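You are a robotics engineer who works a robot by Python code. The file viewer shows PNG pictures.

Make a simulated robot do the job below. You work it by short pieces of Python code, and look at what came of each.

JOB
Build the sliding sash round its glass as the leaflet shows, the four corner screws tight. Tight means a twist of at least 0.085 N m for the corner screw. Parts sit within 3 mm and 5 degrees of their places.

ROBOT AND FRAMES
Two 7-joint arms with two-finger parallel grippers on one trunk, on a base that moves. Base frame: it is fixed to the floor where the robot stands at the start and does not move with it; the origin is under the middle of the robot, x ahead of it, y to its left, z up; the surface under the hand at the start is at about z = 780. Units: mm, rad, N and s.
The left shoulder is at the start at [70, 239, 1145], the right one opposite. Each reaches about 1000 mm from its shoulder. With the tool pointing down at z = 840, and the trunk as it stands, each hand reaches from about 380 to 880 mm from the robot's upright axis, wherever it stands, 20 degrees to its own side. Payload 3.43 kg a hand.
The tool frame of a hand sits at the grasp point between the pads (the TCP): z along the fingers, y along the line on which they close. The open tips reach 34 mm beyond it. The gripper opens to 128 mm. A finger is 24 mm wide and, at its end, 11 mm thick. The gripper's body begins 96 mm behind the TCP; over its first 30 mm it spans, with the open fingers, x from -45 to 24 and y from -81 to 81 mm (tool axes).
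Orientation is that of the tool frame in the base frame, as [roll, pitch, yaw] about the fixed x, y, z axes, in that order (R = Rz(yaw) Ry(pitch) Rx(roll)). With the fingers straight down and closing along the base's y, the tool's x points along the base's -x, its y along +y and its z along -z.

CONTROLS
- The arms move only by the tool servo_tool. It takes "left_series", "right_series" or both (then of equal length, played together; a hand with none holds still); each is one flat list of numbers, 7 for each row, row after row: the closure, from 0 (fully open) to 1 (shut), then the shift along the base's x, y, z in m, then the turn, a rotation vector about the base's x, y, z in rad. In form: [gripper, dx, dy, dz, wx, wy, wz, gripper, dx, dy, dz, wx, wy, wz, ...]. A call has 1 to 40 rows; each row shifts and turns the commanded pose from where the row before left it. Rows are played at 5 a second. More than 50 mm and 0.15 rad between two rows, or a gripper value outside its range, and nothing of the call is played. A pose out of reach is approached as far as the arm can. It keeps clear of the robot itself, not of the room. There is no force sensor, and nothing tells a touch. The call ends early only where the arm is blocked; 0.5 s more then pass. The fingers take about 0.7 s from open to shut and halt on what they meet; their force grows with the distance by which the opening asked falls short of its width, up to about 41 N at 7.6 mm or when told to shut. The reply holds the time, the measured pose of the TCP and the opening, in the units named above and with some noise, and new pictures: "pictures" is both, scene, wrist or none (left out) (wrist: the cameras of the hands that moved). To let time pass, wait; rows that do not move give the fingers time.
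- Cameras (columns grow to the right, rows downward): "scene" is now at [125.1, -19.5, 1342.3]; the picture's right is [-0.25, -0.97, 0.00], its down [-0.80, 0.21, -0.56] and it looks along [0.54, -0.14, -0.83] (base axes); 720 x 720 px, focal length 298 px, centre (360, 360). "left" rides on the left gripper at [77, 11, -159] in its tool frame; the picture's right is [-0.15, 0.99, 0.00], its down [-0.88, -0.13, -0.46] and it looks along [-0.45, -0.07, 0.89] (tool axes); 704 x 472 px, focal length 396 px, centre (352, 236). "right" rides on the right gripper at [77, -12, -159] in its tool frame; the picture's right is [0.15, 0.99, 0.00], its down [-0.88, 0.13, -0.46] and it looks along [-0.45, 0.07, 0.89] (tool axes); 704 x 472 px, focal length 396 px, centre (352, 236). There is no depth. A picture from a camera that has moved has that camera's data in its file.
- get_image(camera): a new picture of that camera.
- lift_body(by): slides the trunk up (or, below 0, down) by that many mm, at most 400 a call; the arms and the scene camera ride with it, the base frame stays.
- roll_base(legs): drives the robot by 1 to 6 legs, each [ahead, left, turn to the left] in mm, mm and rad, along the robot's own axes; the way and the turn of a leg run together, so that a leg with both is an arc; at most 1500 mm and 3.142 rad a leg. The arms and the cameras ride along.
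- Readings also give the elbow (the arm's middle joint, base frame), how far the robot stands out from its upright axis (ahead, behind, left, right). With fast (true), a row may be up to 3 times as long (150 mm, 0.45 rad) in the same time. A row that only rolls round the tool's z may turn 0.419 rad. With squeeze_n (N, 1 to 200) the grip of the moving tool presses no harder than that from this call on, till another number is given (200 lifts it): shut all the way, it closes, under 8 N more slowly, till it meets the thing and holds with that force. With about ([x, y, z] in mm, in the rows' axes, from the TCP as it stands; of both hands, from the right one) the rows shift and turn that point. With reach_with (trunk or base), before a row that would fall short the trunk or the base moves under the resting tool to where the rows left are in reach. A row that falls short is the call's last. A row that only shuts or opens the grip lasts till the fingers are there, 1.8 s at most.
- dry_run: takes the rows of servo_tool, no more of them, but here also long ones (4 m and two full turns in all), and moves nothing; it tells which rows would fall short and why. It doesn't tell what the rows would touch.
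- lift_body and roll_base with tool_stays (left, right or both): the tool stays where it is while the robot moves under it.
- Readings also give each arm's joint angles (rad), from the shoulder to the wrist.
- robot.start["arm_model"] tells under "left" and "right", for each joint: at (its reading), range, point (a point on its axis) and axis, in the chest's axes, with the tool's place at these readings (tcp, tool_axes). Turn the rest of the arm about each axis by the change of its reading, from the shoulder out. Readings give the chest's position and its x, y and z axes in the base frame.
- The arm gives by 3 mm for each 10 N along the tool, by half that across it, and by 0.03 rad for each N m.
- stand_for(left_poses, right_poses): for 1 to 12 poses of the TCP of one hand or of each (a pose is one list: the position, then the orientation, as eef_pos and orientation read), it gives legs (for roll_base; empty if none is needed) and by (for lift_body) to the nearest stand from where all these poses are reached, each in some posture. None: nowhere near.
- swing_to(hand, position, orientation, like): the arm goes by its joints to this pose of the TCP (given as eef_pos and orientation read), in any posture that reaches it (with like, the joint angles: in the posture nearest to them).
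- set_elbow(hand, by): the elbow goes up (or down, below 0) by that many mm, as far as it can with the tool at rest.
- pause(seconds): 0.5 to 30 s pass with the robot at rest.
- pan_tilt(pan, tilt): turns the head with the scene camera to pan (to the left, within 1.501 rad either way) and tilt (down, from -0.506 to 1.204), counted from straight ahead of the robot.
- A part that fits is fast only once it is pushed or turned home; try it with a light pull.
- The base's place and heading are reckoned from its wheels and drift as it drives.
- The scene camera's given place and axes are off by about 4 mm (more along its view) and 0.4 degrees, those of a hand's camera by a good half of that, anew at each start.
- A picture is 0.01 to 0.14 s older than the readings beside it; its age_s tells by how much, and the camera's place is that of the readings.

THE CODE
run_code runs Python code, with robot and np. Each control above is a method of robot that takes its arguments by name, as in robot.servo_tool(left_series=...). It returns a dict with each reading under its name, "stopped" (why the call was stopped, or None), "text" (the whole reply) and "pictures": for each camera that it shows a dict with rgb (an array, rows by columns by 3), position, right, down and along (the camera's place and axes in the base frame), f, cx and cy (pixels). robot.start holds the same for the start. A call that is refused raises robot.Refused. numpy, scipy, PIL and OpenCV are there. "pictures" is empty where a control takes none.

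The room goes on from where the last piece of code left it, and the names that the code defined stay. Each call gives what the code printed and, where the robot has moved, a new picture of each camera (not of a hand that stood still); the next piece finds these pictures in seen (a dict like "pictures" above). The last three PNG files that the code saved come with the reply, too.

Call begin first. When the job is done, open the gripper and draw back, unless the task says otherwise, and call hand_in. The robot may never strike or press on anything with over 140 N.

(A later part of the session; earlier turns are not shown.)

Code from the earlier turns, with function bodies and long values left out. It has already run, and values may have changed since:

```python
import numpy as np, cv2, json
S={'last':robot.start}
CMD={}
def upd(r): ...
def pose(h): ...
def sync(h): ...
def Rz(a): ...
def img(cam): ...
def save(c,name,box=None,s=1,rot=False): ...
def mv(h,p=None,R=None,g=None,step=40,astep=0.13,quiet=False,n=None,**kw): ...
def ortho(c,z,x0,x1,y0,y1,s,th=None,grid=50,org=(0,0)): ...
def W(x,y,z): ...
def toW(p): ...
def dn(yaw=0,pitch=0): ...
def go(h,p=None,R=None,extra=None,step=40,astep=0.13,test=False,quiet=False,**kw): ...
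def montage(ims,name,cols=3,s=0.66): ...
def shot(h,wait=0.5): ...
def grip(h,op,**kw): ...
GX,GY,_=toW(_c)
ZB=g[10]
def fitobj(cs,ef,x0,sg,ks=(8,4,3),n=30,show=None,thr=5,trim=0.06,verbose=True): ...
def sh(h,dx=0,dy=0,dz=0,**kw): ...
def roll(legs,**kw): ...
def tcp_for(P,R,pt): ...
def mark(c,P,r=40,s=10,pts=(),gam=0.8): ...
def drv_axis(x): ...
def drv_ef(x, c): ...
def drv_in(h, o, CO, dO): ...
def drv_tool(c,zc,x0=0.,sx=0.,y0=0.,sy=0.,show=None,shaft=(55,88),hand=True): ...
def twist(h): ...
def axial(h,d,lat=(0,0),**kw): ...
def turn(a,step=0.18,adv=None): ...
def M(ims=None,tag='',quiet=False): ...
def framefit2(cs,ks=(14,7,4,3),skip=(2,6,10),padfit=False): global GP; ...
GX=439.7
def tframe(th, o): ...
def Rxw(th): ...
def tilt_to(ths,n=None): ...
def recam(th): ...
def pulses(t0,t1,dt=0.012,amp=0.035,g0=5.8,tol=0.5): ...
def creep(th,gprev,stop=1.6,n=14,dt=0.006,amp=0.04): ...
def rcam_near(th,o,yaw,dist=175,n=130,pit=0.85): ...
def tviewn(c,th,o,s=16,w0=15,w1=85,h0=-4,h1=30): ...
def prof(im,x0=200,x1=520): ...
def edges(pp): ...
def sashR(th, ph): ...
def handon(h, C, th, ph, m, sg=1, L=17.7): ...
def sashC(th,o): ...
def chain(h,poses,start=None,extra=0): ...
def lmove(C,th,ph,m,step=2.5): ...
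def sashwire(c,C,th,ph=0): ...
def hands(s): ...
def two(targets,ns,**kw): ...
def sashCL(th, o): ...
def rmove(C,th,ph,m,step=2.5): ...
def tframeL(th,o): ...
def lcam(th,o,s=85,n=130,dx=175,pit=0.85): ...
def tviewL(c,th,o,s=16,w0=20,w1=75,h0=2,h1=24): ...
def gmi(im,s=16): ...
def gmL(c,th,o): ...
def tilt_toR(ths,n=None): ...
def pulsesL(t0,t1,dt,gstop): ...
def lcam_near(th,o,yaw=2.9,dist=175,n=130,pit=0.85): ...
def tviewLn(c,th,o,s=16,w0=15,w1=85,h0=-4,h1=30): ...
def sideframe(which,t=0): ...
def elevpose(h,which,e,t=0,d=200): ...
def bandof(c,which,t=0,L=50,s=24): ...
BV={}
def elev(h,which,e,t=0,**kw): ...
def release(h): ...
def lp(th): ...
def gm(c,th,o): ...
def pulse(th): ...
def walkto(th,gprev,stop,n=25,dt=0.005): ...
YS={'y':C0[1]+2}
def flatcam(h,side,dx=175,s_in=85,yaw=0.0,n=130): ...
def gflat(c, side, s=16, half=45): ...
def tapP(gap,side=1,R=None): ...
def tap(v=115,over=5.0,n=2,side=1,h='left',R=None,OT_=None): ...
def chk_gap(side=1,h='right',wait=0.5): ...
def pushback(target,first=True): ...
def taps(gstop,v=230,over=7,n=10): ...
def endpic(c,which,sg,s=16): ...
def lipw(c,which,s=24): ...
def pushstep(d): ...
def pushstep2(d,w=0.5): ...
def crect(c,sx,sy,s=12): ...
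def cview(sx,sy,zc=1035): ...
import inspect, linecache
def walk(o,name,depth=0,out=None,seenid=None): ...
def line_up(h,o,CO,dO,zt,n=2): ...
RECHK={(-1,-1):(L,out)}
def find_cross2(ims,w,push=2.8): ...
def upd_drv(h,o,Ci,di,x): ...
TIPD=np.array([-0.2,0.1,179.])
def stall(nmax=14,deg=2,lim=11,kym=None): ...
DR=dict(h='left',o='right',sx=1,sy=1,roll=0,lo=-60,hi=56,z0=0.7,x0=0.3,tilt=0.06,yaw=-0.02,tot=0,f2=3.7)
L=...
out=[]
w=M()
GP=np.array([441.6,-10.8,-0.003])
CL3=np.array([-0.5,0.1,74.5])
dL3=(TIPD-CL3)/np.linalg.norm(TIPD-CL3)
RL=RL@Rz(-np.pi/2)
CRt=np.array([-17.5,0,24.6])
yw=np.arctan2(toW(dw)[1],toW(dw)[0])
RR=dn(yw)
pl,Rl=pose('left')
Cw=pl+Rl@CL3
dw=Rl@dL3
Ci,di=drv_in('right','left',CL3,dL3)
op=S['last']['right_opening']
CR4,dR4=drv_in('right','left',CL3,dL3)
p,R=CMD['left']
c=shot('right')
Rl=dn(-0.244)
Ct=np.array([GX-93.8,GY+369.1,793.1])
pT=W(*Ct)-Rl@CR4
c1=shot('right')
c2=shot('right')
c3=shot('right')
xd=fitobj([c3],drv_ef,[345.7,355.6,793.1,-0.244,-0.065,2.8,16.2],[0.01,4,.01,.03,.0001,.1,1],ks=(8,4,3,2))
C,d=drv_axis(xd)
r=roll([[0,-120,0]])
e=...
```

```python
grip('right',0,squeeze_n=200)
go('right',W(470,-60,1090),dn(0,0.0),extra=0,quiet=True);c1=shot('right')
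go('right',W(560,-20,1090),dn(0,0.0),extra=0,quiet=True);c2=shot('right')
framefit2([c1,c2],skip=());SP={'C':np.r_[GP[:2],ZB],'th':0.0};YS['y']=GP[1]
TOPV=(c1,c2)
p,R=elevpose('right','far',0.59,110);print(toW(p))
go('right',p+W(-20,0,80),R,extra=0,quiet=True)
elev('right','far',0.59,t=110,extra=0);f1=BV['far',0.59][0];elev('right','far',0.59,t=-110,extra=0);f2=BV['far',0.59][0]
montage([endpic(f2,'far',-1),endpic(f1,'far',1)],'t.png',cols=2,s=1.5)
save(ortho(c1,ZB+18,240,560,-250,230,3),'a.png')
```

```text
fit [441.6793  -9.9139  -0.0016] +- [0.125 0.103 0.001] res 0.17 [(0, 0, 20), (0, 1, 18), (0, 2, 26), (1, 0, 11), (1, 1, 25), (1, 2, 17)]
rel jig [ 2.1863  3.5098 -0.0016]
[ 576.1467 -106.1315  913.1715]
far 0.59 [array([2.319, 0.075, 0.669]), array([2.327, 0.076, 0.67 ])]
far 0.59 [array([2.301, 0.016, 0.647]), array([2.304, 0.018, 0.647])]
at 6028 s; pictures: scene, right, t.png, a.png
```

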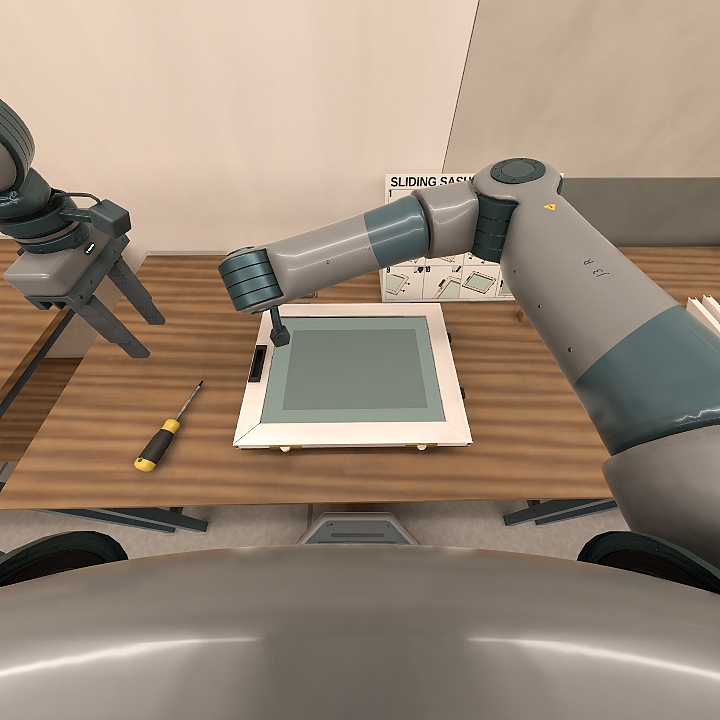

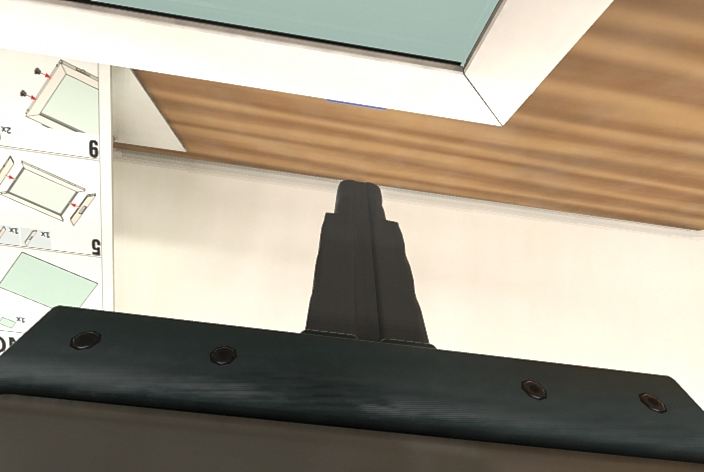

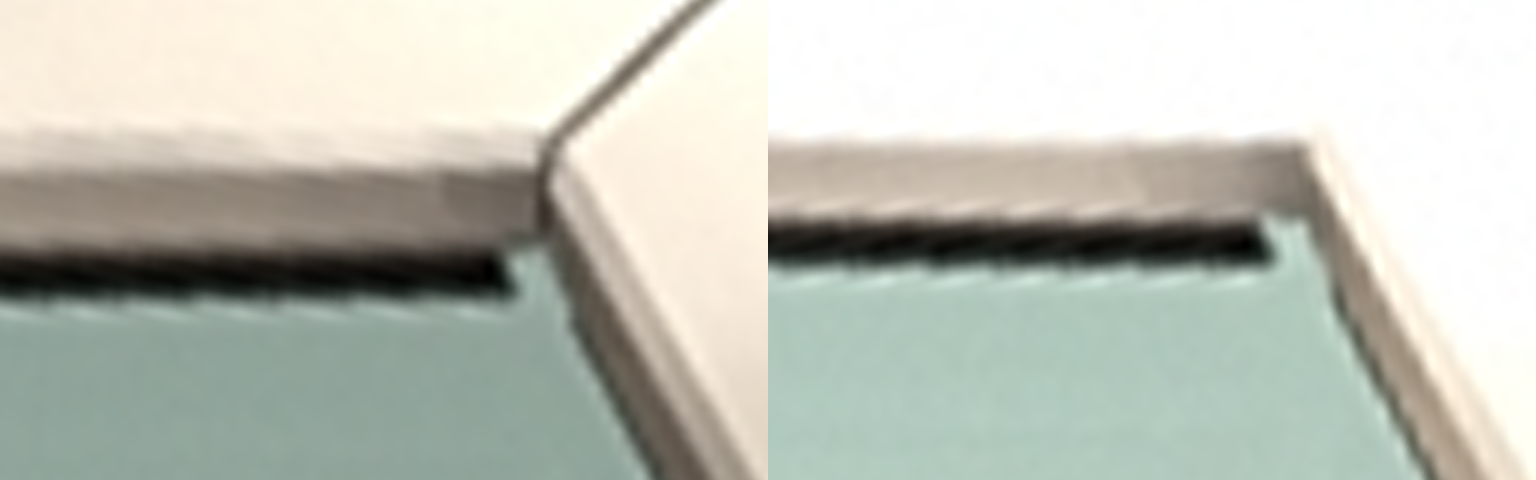

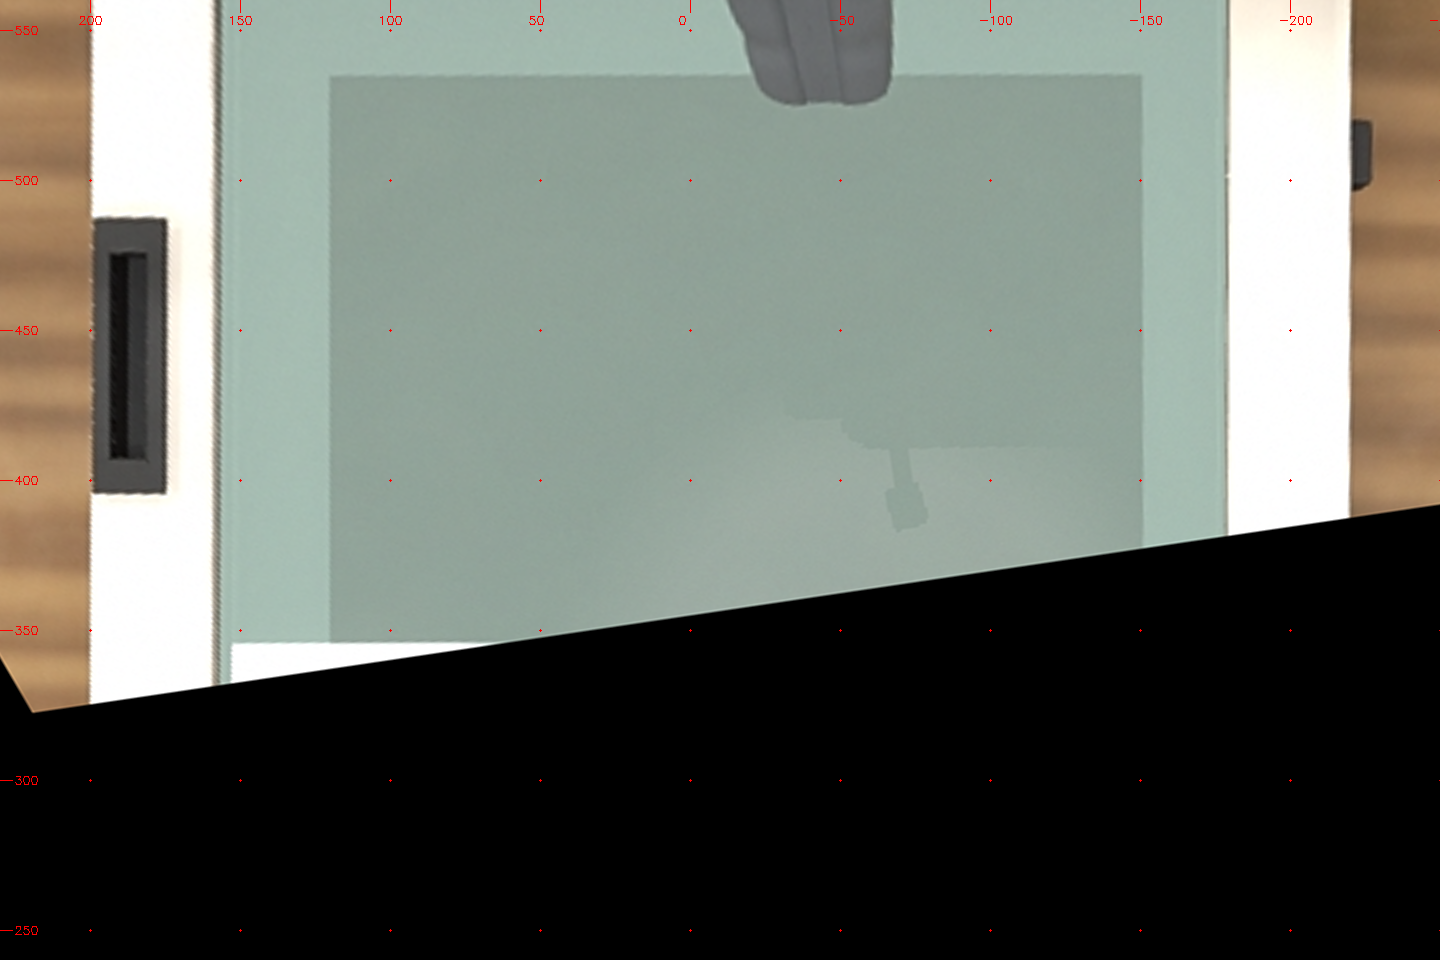

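```python
p,R=CMD['right'];go('right',p+W(-60,-40,60),R,extra=0,quiet=True)
go('right',W(430,-120,1050),dn(-0.5,0.0),extra=0,quiet=True)
go('right',W(370,-400,1040),dn(-np.pi/2,0.0),extra=0,quiet=True)
grip('right',128,squeeze_n=200);grip('left',128,squeeze_n=200)
sync('left');go('left',W(370,420,1040),dn(np.pi/2),extra=0,quiet=True)
s1=img('scene');r=upd(robot.pause(seconds=8));s2=img('scene')
print(r['text']);print(toW(pose('left')[0]),toW(pose('right')[0]))
a=cv2.resize(s2['rgb'][150:520,100:620],None,fx=3,fy=3,interpolation=cv2.INTER_LANCZOS4);save(a,'a.png')
g1,g2=[cv2.cvtColor(s['rgb'],cv2.COLOR_RGB2GRAY).astype(float)[280:480,110:500] for s in (s1,s2)]
save(np.clip(abs(g1/g1.mean()-g2/g2.mean())*600,0,255).astype(np.uint8),'b.png',s=3)
```

```text
t: 6045.3
left_eef_pos: [454.1, 328.1, 1038.5]
left_orientation: [-3.136, -0.001, -1.792]
left_opening: 127.9
left_joint angles: [1.857, 1.456, -1.543, 2.271, -1.347, 1.782, -0.714]
left_elbow: [269.4, 604.8, 1198.8]
right_eef_pos: [273.7, -471.8, 1038.7]
right_orientation: [-3.141, -0.001, 1.353]
right_opening: 127.6
right_joint angles: [1.679, 1.307, -1.349, 2.309, -1.328, 1.789, -0.557]
right_elbow: [20.8, -682.5, 1195.7]
trunk travel left (down, up): [-654.0, 286.0]
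robot x, y, heading: [-34.1, 0.7, -0.24]
stands out: [490.0, 299.0, 735.0, 720.0]
chest position: [-30.5, -5.5, 1172.0]
chest axes: [[0.9719, -0.2354, -0.0024], [0.2354, 0.9719, -0.0002], [0.0024, -0.0004, 1.0]]
head pan, tilt: [0.002, 0.97]
[ 370.96    419.8156 1038.5   ] [ 370.6307 -400.1747 1038.7   ]
at 6045 s; pictures: scene, right, left, a.png, b.png
```

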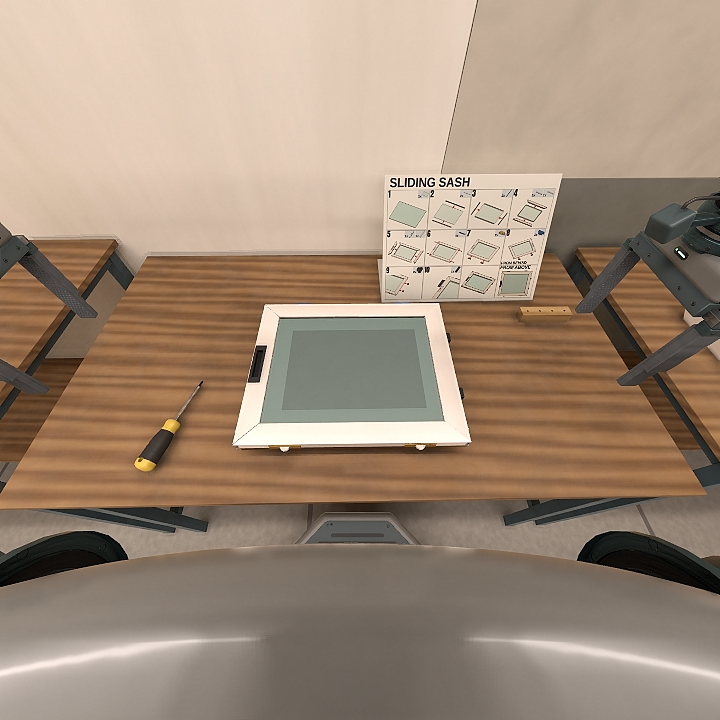

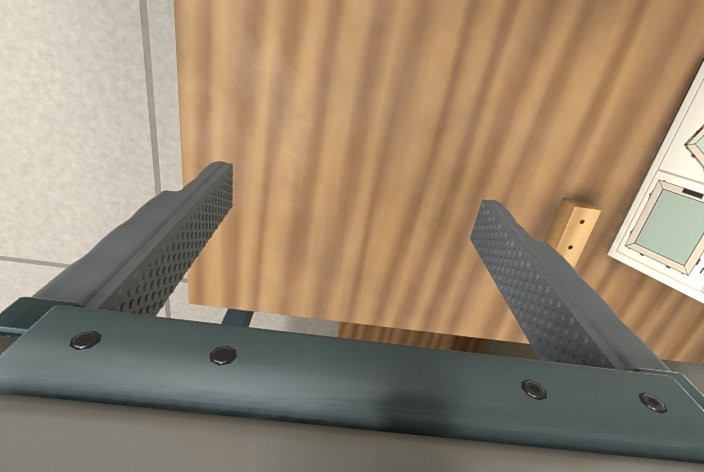

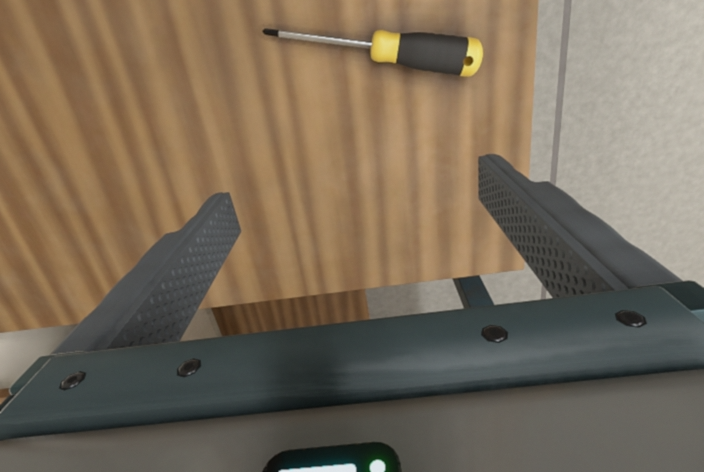

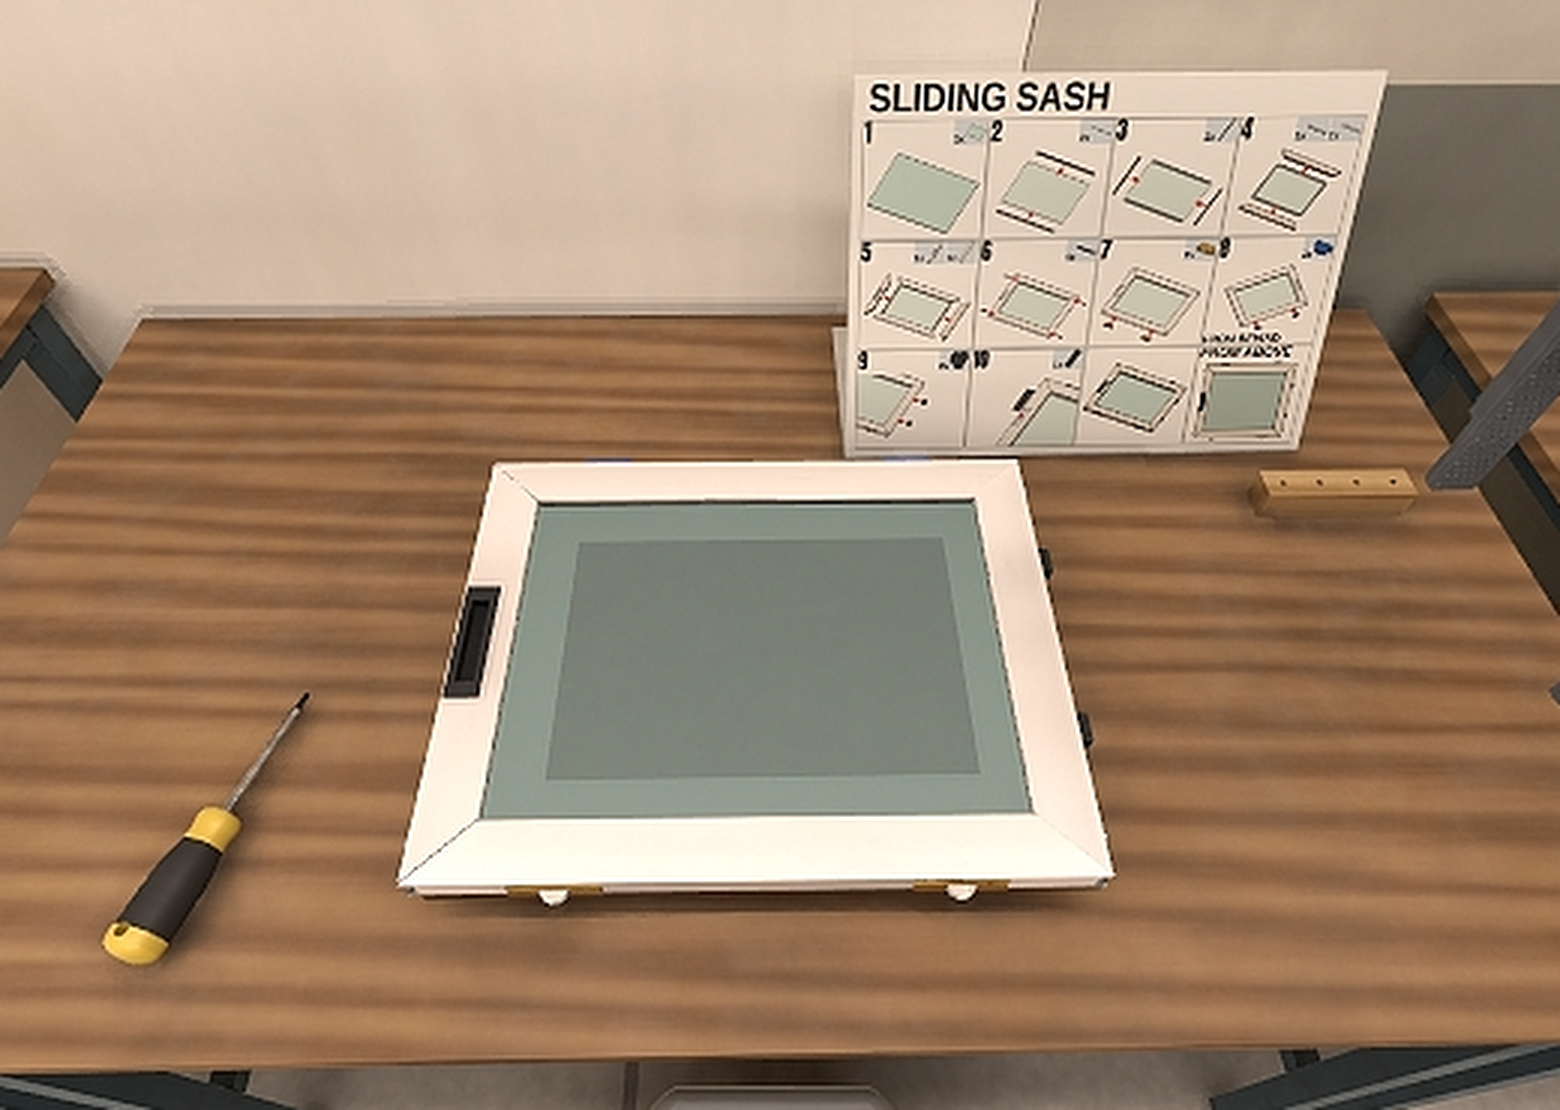

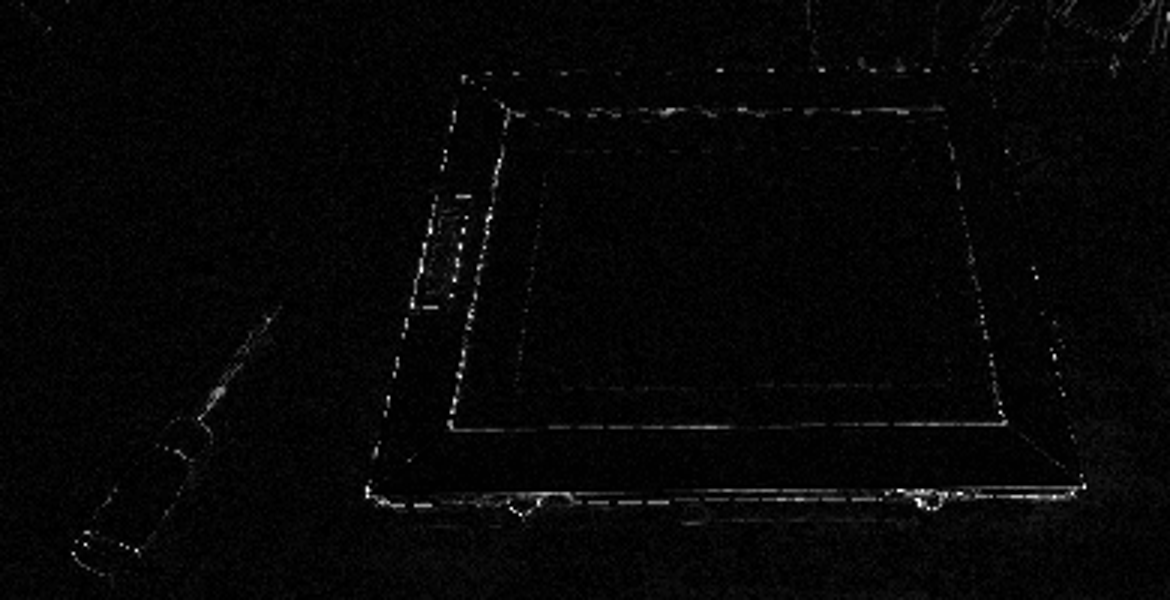

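Request:
hand_in()

```text
Handed in.
```

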